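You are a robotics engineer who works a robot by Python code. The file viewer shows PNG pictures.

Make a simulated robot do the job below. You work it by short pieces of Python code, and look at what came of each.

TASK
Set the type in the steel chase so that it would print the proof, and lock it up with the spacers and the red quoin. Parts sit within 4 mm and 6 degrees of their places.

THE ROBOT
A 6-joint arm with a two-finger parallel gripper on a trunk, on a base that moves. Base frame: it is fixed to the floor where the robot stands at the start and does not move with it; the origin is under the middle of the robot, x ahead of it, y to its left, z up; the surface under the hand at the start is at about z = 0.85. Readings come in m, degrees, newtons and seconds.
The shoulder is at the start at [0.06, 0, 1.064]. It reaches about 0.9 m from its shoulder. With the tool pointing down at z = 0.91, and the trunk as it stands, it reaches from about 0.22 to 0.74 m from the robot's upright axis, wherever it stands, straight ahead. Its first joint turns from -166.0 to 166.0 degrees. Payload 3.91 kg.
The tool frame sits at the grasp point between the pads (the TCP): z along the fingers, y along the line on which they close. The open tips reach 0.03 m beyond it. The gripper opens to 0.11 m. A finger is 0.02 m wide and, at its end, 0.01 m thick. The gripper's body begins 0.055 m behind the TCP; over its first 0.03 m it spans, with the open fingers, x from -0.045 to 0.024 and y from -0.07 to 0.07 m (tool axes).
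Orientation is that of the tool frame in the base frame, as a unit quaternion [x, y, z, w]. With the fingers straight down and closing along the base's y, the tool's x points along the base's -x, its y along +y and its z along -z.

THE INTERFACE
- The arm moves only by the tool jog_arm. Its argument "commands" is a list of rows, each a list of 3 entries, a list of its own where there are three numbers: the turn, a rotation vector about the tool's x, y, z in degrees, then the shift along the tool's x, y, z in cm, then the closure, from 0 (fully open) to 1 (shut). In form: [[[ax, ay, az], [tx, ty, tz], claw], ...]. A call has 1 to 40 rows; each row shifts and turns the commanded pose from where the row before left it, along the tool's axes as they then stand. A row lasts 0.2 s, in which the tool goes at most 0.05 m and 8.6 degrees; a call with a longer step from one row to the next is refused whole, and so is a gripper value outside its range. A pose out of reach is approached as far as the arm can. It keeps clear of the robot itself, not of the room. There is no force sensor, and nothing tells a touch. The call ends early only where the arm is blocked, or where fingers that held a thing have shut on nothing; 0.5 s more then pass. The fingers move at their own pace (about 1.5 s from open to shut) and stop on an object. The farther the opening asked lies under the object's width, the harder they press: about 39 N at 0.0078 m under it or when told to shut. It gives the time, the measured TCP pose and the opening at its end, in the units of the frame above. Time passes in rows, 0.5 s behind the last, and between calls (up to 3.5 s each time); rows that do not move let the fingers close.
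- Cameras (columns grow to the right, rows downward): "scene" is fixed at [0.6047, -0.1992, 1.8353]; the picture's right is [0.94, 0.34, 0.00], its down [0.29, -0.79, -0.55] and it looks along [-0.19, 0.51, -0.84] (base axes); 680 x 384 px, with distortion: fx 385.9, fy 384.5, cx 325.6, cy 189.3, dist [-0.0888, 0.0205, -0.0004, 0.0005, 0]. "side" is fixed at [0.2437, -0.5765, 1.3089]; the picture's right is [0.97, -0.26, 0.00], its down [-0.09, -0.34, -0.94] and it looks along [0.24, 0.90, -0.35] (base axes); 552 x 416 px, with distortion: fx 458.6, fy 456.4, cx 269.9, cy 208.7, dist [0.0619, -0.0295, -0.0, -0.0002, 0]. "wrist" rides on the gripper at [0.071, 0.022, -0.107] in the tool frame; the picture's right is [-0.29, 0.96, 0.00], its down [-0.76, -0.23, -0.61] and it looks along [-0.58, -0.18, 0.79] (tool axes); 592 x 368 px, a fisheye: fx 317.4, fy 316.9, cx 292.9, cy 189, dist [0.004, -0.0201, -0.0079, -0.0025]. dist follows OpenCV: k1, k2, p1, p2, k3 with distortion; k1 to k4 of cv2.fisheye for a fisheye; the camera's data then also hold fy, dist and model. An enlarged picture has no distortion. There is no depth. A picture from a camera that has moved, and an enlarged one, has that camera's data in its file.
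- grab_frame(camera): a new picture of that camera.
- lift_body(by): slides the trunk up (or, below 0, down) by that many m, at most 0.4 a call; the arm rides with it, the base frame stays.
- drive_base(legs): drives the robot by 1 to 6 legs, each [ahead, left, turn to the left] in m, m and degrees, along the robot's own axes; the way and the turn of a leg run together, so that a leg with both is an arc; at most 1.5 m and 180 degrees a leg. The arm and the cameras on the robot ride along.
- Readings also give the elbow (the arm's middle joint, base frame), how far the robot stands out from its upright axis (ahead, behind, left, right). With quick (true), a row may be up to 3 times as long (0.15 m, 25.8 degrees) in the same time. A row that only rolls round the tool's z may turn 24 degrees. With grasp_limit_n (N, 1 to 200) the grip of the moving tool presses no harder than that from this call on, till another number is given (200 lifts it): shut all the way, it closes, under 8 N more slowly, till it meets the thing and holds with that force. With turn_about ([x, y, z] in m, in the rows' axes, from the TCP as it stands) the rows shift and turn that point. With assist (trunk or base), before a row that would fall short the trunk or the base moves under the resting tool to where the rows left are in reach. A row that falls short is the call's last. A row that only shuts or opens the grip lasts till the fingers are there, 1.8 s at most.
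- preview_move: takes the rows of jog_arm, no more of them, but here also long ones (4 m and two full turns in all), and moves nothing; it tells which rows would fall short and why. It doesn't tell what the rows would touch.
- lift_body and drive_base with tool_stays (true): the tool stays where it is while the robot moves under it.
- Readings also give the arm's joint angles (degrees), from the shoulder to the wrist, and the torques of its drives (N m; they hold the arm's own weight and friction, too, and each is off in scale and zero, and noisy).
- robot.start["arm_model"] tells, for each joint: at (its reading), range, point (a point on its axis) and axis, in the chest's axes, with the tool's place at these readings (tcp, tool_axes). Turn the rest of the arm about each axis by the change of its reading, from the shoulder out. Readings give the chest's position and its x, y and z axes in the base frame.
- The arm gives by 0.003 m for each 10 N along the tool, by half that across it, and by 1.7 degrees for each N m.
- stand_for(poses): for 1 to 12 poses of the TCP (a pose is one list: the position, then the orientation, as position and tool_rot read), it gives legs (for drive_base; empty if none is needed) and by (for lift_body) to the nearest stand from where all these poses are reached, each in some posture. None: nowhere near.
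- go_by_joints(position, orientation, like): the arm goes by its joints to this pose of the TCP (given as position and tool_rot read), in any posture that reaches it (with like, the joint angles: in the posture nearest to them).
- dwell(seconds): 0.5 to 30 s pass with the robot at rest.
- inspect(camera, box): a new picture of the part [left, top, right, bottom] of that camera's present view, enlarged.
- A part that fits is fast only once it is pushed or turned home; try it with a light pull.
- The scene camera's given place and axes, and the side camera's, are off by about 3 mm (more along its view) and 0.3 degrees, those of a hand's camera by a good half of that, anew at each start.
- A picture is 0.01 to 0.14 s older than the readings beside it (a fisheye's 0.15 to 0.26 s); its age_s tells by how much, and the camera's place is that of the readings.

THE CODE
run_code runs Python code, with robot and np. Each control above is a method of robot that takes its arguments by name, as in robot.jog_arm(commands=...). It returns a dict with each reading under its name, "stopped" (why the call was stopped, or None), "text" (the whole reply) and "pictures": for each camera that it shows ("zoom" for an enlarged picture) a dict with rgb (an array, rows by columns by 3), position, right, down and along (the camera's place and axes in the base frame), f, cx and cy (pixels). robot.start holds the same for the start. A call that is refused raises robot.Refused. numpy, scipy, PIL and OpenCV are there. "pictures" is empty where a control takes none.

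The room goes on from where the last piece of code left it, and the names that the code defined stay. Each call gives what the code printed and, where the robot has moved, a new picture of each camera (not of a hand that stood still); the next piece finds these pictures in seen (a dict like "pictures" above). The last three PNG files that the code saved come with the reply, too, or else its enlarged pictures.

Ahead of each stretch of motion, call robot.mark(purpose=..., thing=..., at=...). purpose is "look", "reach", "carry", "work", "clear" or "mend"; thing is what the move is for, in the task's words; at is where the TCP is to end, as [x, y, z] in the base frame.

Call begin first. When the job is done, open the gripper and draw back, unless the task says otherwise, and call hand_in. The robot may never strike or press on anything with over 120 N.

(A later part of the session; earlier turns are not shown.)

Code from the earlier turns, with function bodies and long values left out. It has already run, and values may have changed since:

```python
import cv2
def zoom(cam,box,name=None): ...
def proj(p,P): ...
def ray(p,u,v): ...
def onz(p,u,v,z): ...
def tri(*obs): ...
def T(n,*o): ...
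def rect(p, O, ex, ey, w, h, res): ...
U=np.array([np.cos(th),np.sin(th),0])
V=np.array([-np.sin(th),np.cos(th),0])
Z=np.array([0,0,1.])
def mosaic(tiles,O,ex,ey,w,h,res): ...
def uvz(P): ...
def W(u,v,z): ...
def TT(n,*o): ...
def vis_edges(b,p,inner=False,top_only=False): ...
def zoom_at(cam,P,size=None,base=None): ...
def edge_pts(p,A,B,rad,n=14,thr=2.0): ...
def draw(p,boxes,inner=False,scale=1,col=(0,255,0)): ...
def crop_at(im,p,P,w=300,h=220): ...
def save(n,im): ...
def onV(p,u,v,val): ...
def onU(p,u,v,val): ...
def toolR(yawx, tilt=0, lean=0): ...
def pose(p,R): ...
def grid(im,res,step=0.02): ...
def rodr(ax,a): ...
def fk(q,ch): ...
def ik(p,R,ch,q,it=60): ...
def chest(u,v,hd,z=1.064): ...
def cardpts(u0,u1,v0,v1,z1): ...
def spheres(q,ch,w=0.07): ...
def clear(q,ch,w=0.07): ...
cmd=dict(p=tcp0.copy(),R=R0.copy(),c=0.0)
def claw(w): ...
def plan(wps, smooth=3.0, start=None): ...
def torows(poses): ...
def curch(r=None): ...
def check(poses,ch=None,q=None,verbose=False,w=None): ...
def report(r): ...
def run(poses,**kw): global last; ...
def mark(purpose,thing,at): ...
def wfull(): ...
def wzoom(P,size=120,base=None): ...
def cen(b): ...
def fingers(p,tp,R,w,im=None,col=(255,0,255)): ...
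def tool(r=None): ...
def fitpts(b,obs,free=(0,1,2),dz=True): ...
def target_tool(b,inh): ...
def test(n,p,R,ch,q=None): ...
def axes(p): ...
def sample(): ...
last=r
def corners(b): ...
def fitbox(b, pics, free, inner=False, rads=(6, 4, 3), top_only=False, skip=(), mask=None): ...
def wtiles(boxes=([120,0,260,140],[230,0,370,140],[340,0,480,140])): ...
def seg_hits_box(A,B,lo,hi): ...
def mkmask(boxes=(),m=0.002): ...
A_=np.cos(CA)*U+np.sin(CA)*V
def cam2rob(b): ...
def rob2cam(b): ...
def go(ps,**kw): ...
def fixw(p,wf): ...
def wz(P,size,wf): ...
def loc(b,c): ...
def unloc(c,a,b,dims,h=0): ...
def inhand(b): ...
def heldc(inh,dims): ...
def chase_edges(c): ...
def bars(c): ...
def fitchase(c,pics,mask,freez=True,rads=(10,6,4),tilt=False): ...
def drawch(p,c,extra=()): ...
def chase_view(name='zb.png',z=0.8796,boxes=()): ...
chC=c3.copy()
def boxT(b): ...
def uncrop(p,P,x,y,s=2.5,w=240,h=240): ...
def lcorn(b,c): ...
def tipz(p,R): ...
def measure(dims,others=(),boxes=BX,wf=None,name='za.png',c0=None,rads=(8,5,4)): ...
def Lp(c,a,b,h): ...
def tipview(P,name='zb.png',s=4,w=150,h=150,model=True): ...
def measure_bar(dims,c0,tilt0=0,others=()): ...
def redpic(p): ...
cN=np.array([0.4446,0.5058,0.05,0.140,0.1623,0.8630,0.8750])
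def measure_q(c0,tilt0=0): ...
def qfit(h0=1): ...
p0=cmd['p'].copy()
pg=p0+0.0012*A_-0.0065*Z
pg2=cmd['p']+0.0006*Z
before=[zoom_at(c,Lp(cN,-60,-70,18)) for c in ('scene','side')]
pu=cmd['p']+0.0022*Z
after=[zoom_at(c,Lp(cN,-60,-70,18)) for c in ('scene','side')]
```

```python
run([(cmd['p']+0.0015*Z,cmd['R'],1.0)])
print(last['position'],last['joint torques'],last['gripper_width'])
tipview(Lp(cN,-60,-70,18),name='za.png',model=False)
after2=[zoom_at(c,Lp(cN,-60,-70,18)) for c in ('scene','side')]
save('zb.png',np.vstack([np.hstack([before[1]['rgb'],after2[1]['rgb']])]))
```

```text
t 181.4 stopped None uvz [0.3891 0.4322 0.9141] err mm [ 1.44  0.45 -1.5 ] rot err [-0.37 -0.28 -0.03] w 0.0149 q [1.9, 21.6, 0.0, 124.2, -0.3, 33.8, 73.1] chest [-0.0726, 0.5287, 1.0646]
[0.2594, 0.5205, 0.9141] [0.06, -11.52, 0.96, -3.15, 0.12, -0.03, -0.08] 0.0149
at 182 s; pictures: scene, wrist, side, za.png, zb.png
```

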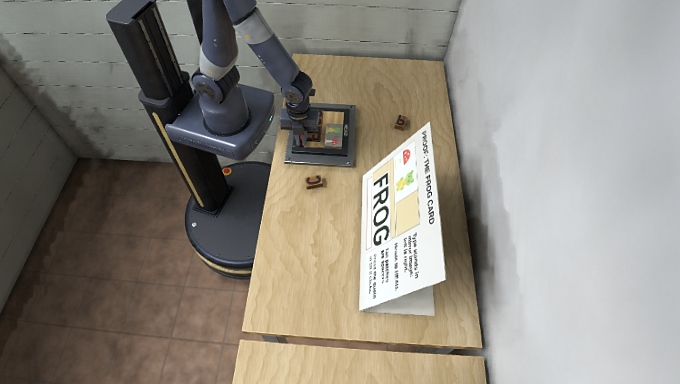

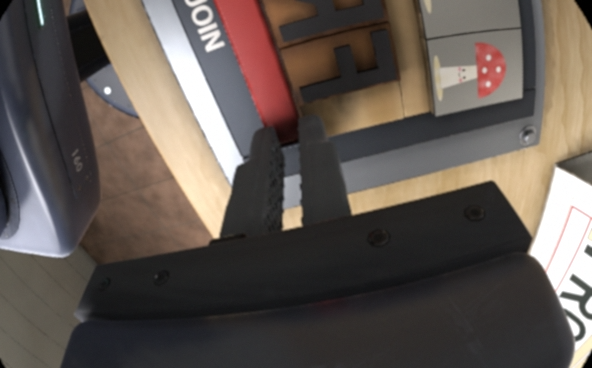

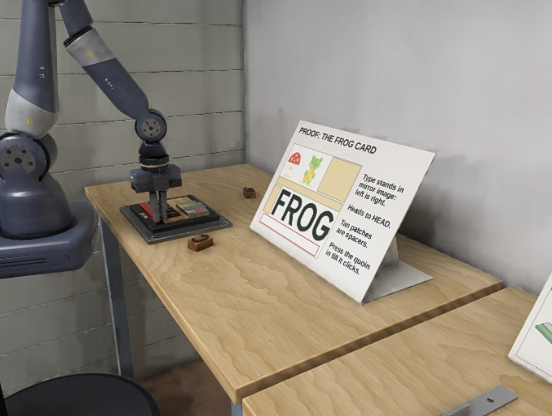

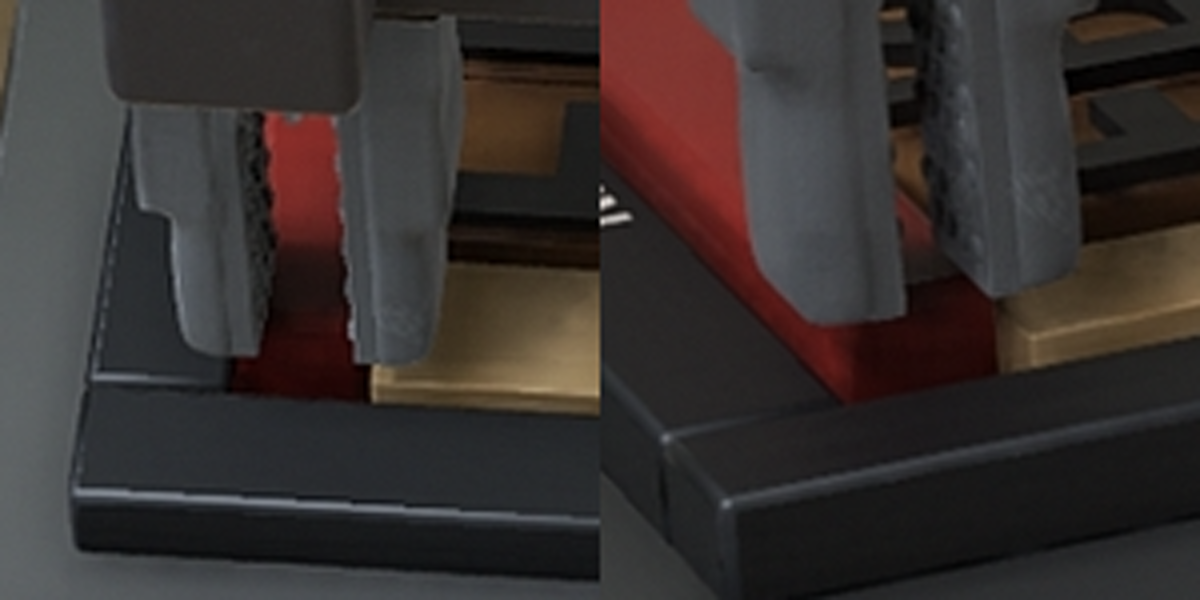

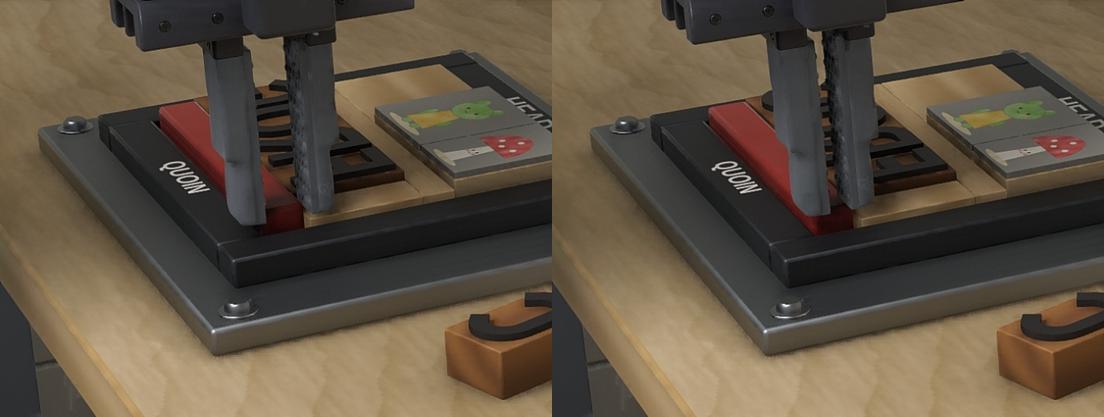

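```python
p0=cmd['p'].copy()
pe=p0+0.19*Z
cmd['c']=claw(0.018)
ps=plan([(p0+0.02*Z,None,claw(0.022),0.012),(pe,None,0.0,0.035)],smooth=2.0)
print([(round(1000*(p[2]-p0[2]),1),round(0.11*(1-c),3)) for p,R,c in ps])
mark('clear','red quoin',pe)
t=robot.preview_move(commands=torows(ps))['text'];print(t)
if t.startswith('every'):
    run(ps,grasp_limit_n=200)
    pv=chase_view('zc.png')
    save('zb.png',pv[1]['rgb'])
    tipview(Lp(cN,-60,-70,18),name='za.png',model=False)
```

```text
[(np.float64(1.7), 0.018), (np.float64(10.8), 0.02), (np.float64(28.2), 0.027), (np.float64(59.3), 0.042), (np.float64(92.4), 0.059), (np.float64(125.6), 0.077), (np.float64(158.7), 0.094), (np.float64(185.1), 0.107), (np.float64(190.0), 0.11)]
every row is in reach
t 184.2 stopped None uvz [0.387  0.4323 1.1034] err mm [-0.62  0.5  -2.2 ] rot err [-0.34 -0.12  0.07] w 0.11 q [1.6, -2.5, 0.0, 107.9, -0.3, 74.5, 73.1] chest [-0.0729, 0.5287, 1.0645]
at 184 s; pictures: scene, wrist, side, zc.png, zb.png, za.png
```

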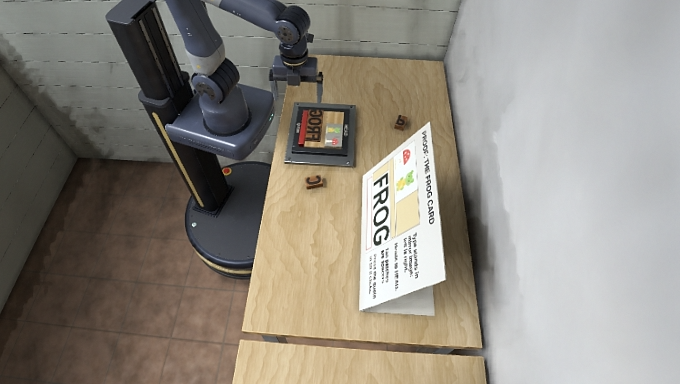

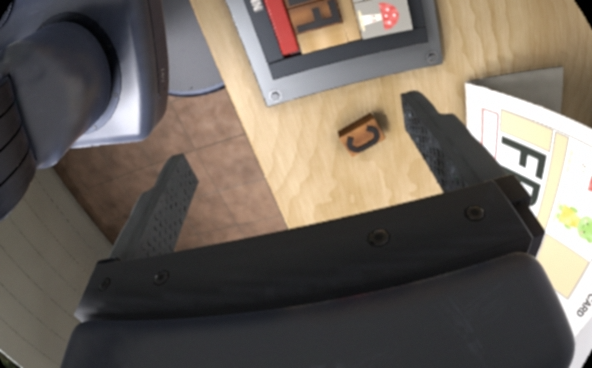

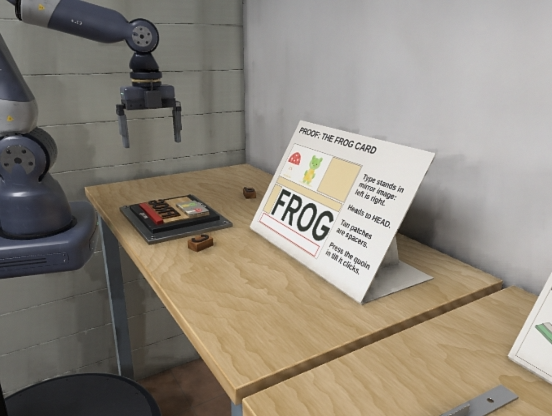

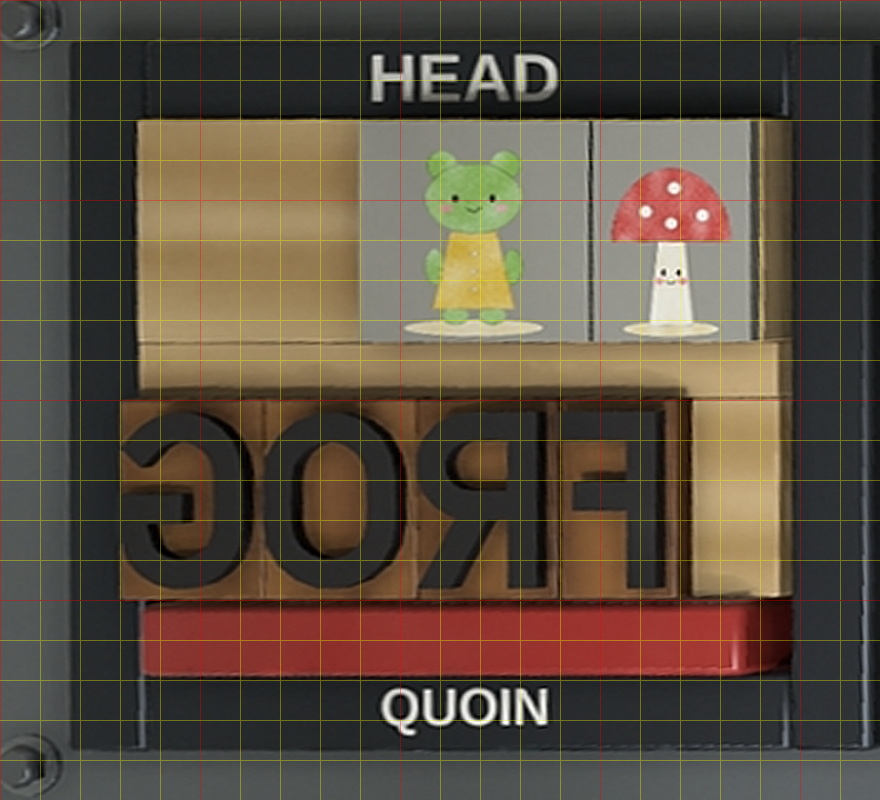

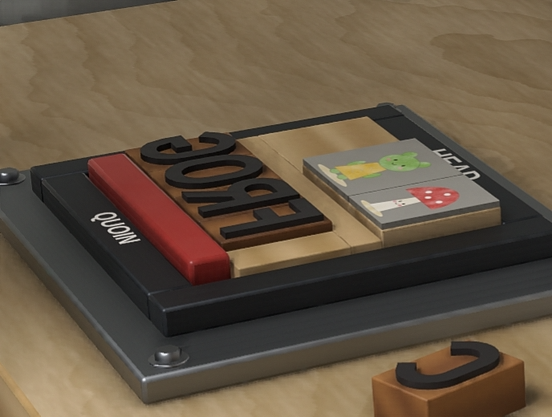

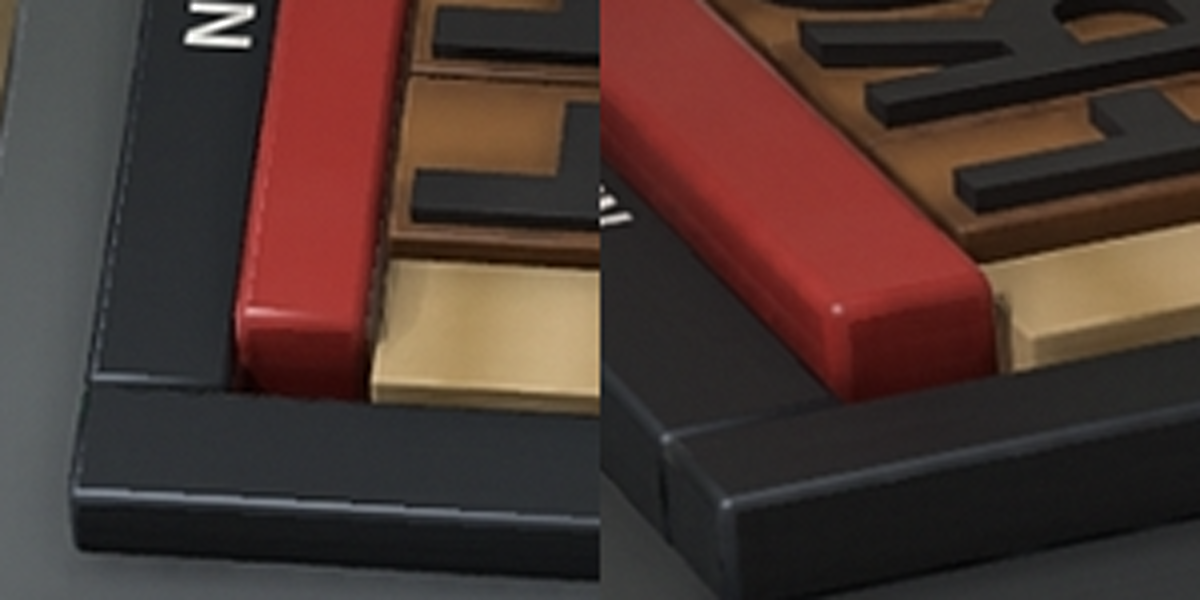

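```python
p=zoom('side',[240,110,450,310]);save('za.png',cv2.resize(p['rgb'],None,fx=1.8,fy=1.8,interpolation=cv2.INTER_CUBIC))
p2=zoom_at('scene',W(0.448,0.513,0.87))
t=np.radians(chC[2]);a=np.cos(t)*U+np.sin(t)*V;b=np.cross(Z,a)
im=rect(p2,W(chC[0],chC[1],0.885)+0.1*a+0.11*b,-b,-a,0.22,0.2,0.0003)
save('zb.png',np.ascontiguousarray(im[:,::-1]))
s0=robot.start['pictures']['scene']['rgb'];s1=robot.grab_frame(camera='scene')['pictures']['scene']['rgb']
save('zc.png',cv2.resize(np.hstack([s0[40:384,220:500],s1[40:384,220:500]]),None,fx=2,fy=2,interpolation=cv2.INTER_CUBIC))
```

```text
at 184 s; pictures: za.png, zb.png, zc.png
```

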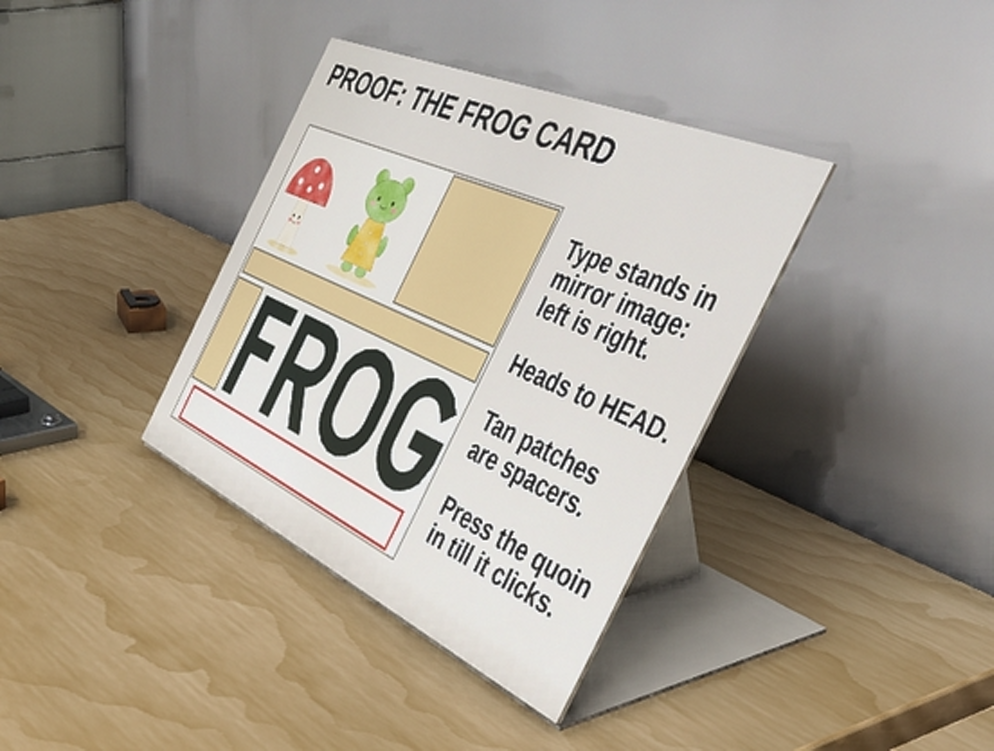

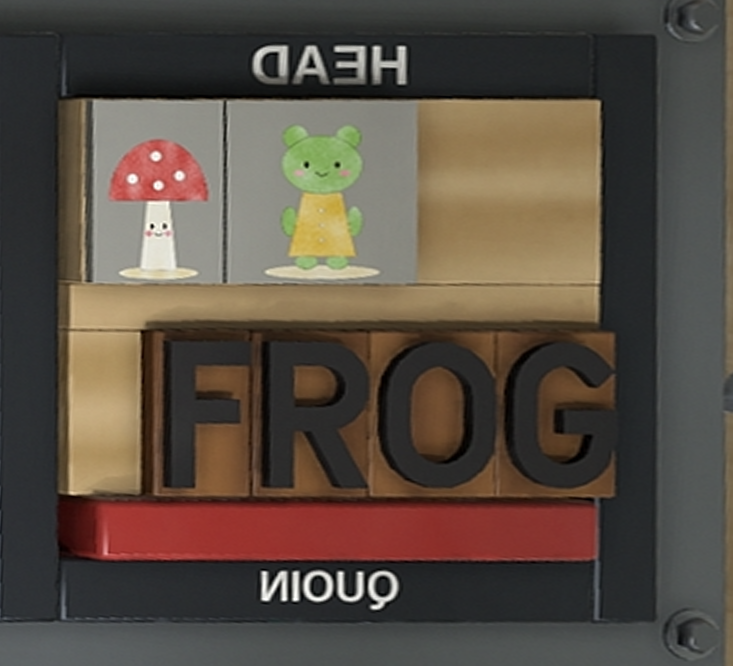

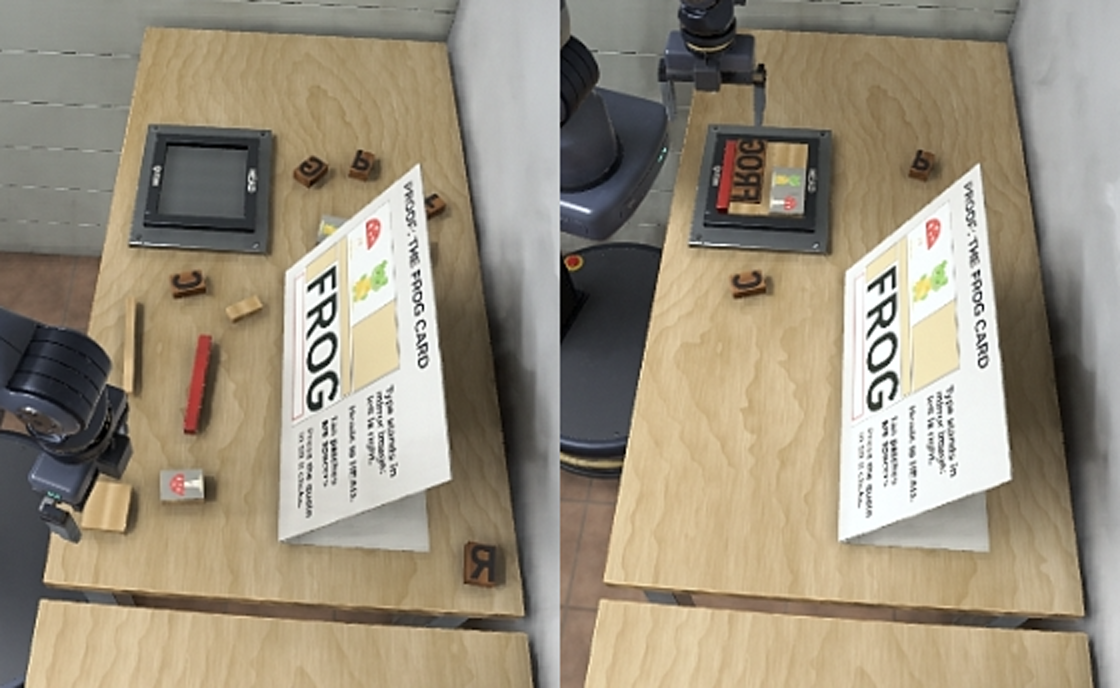

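Request:
hand_in()

```text
Handed in.
```

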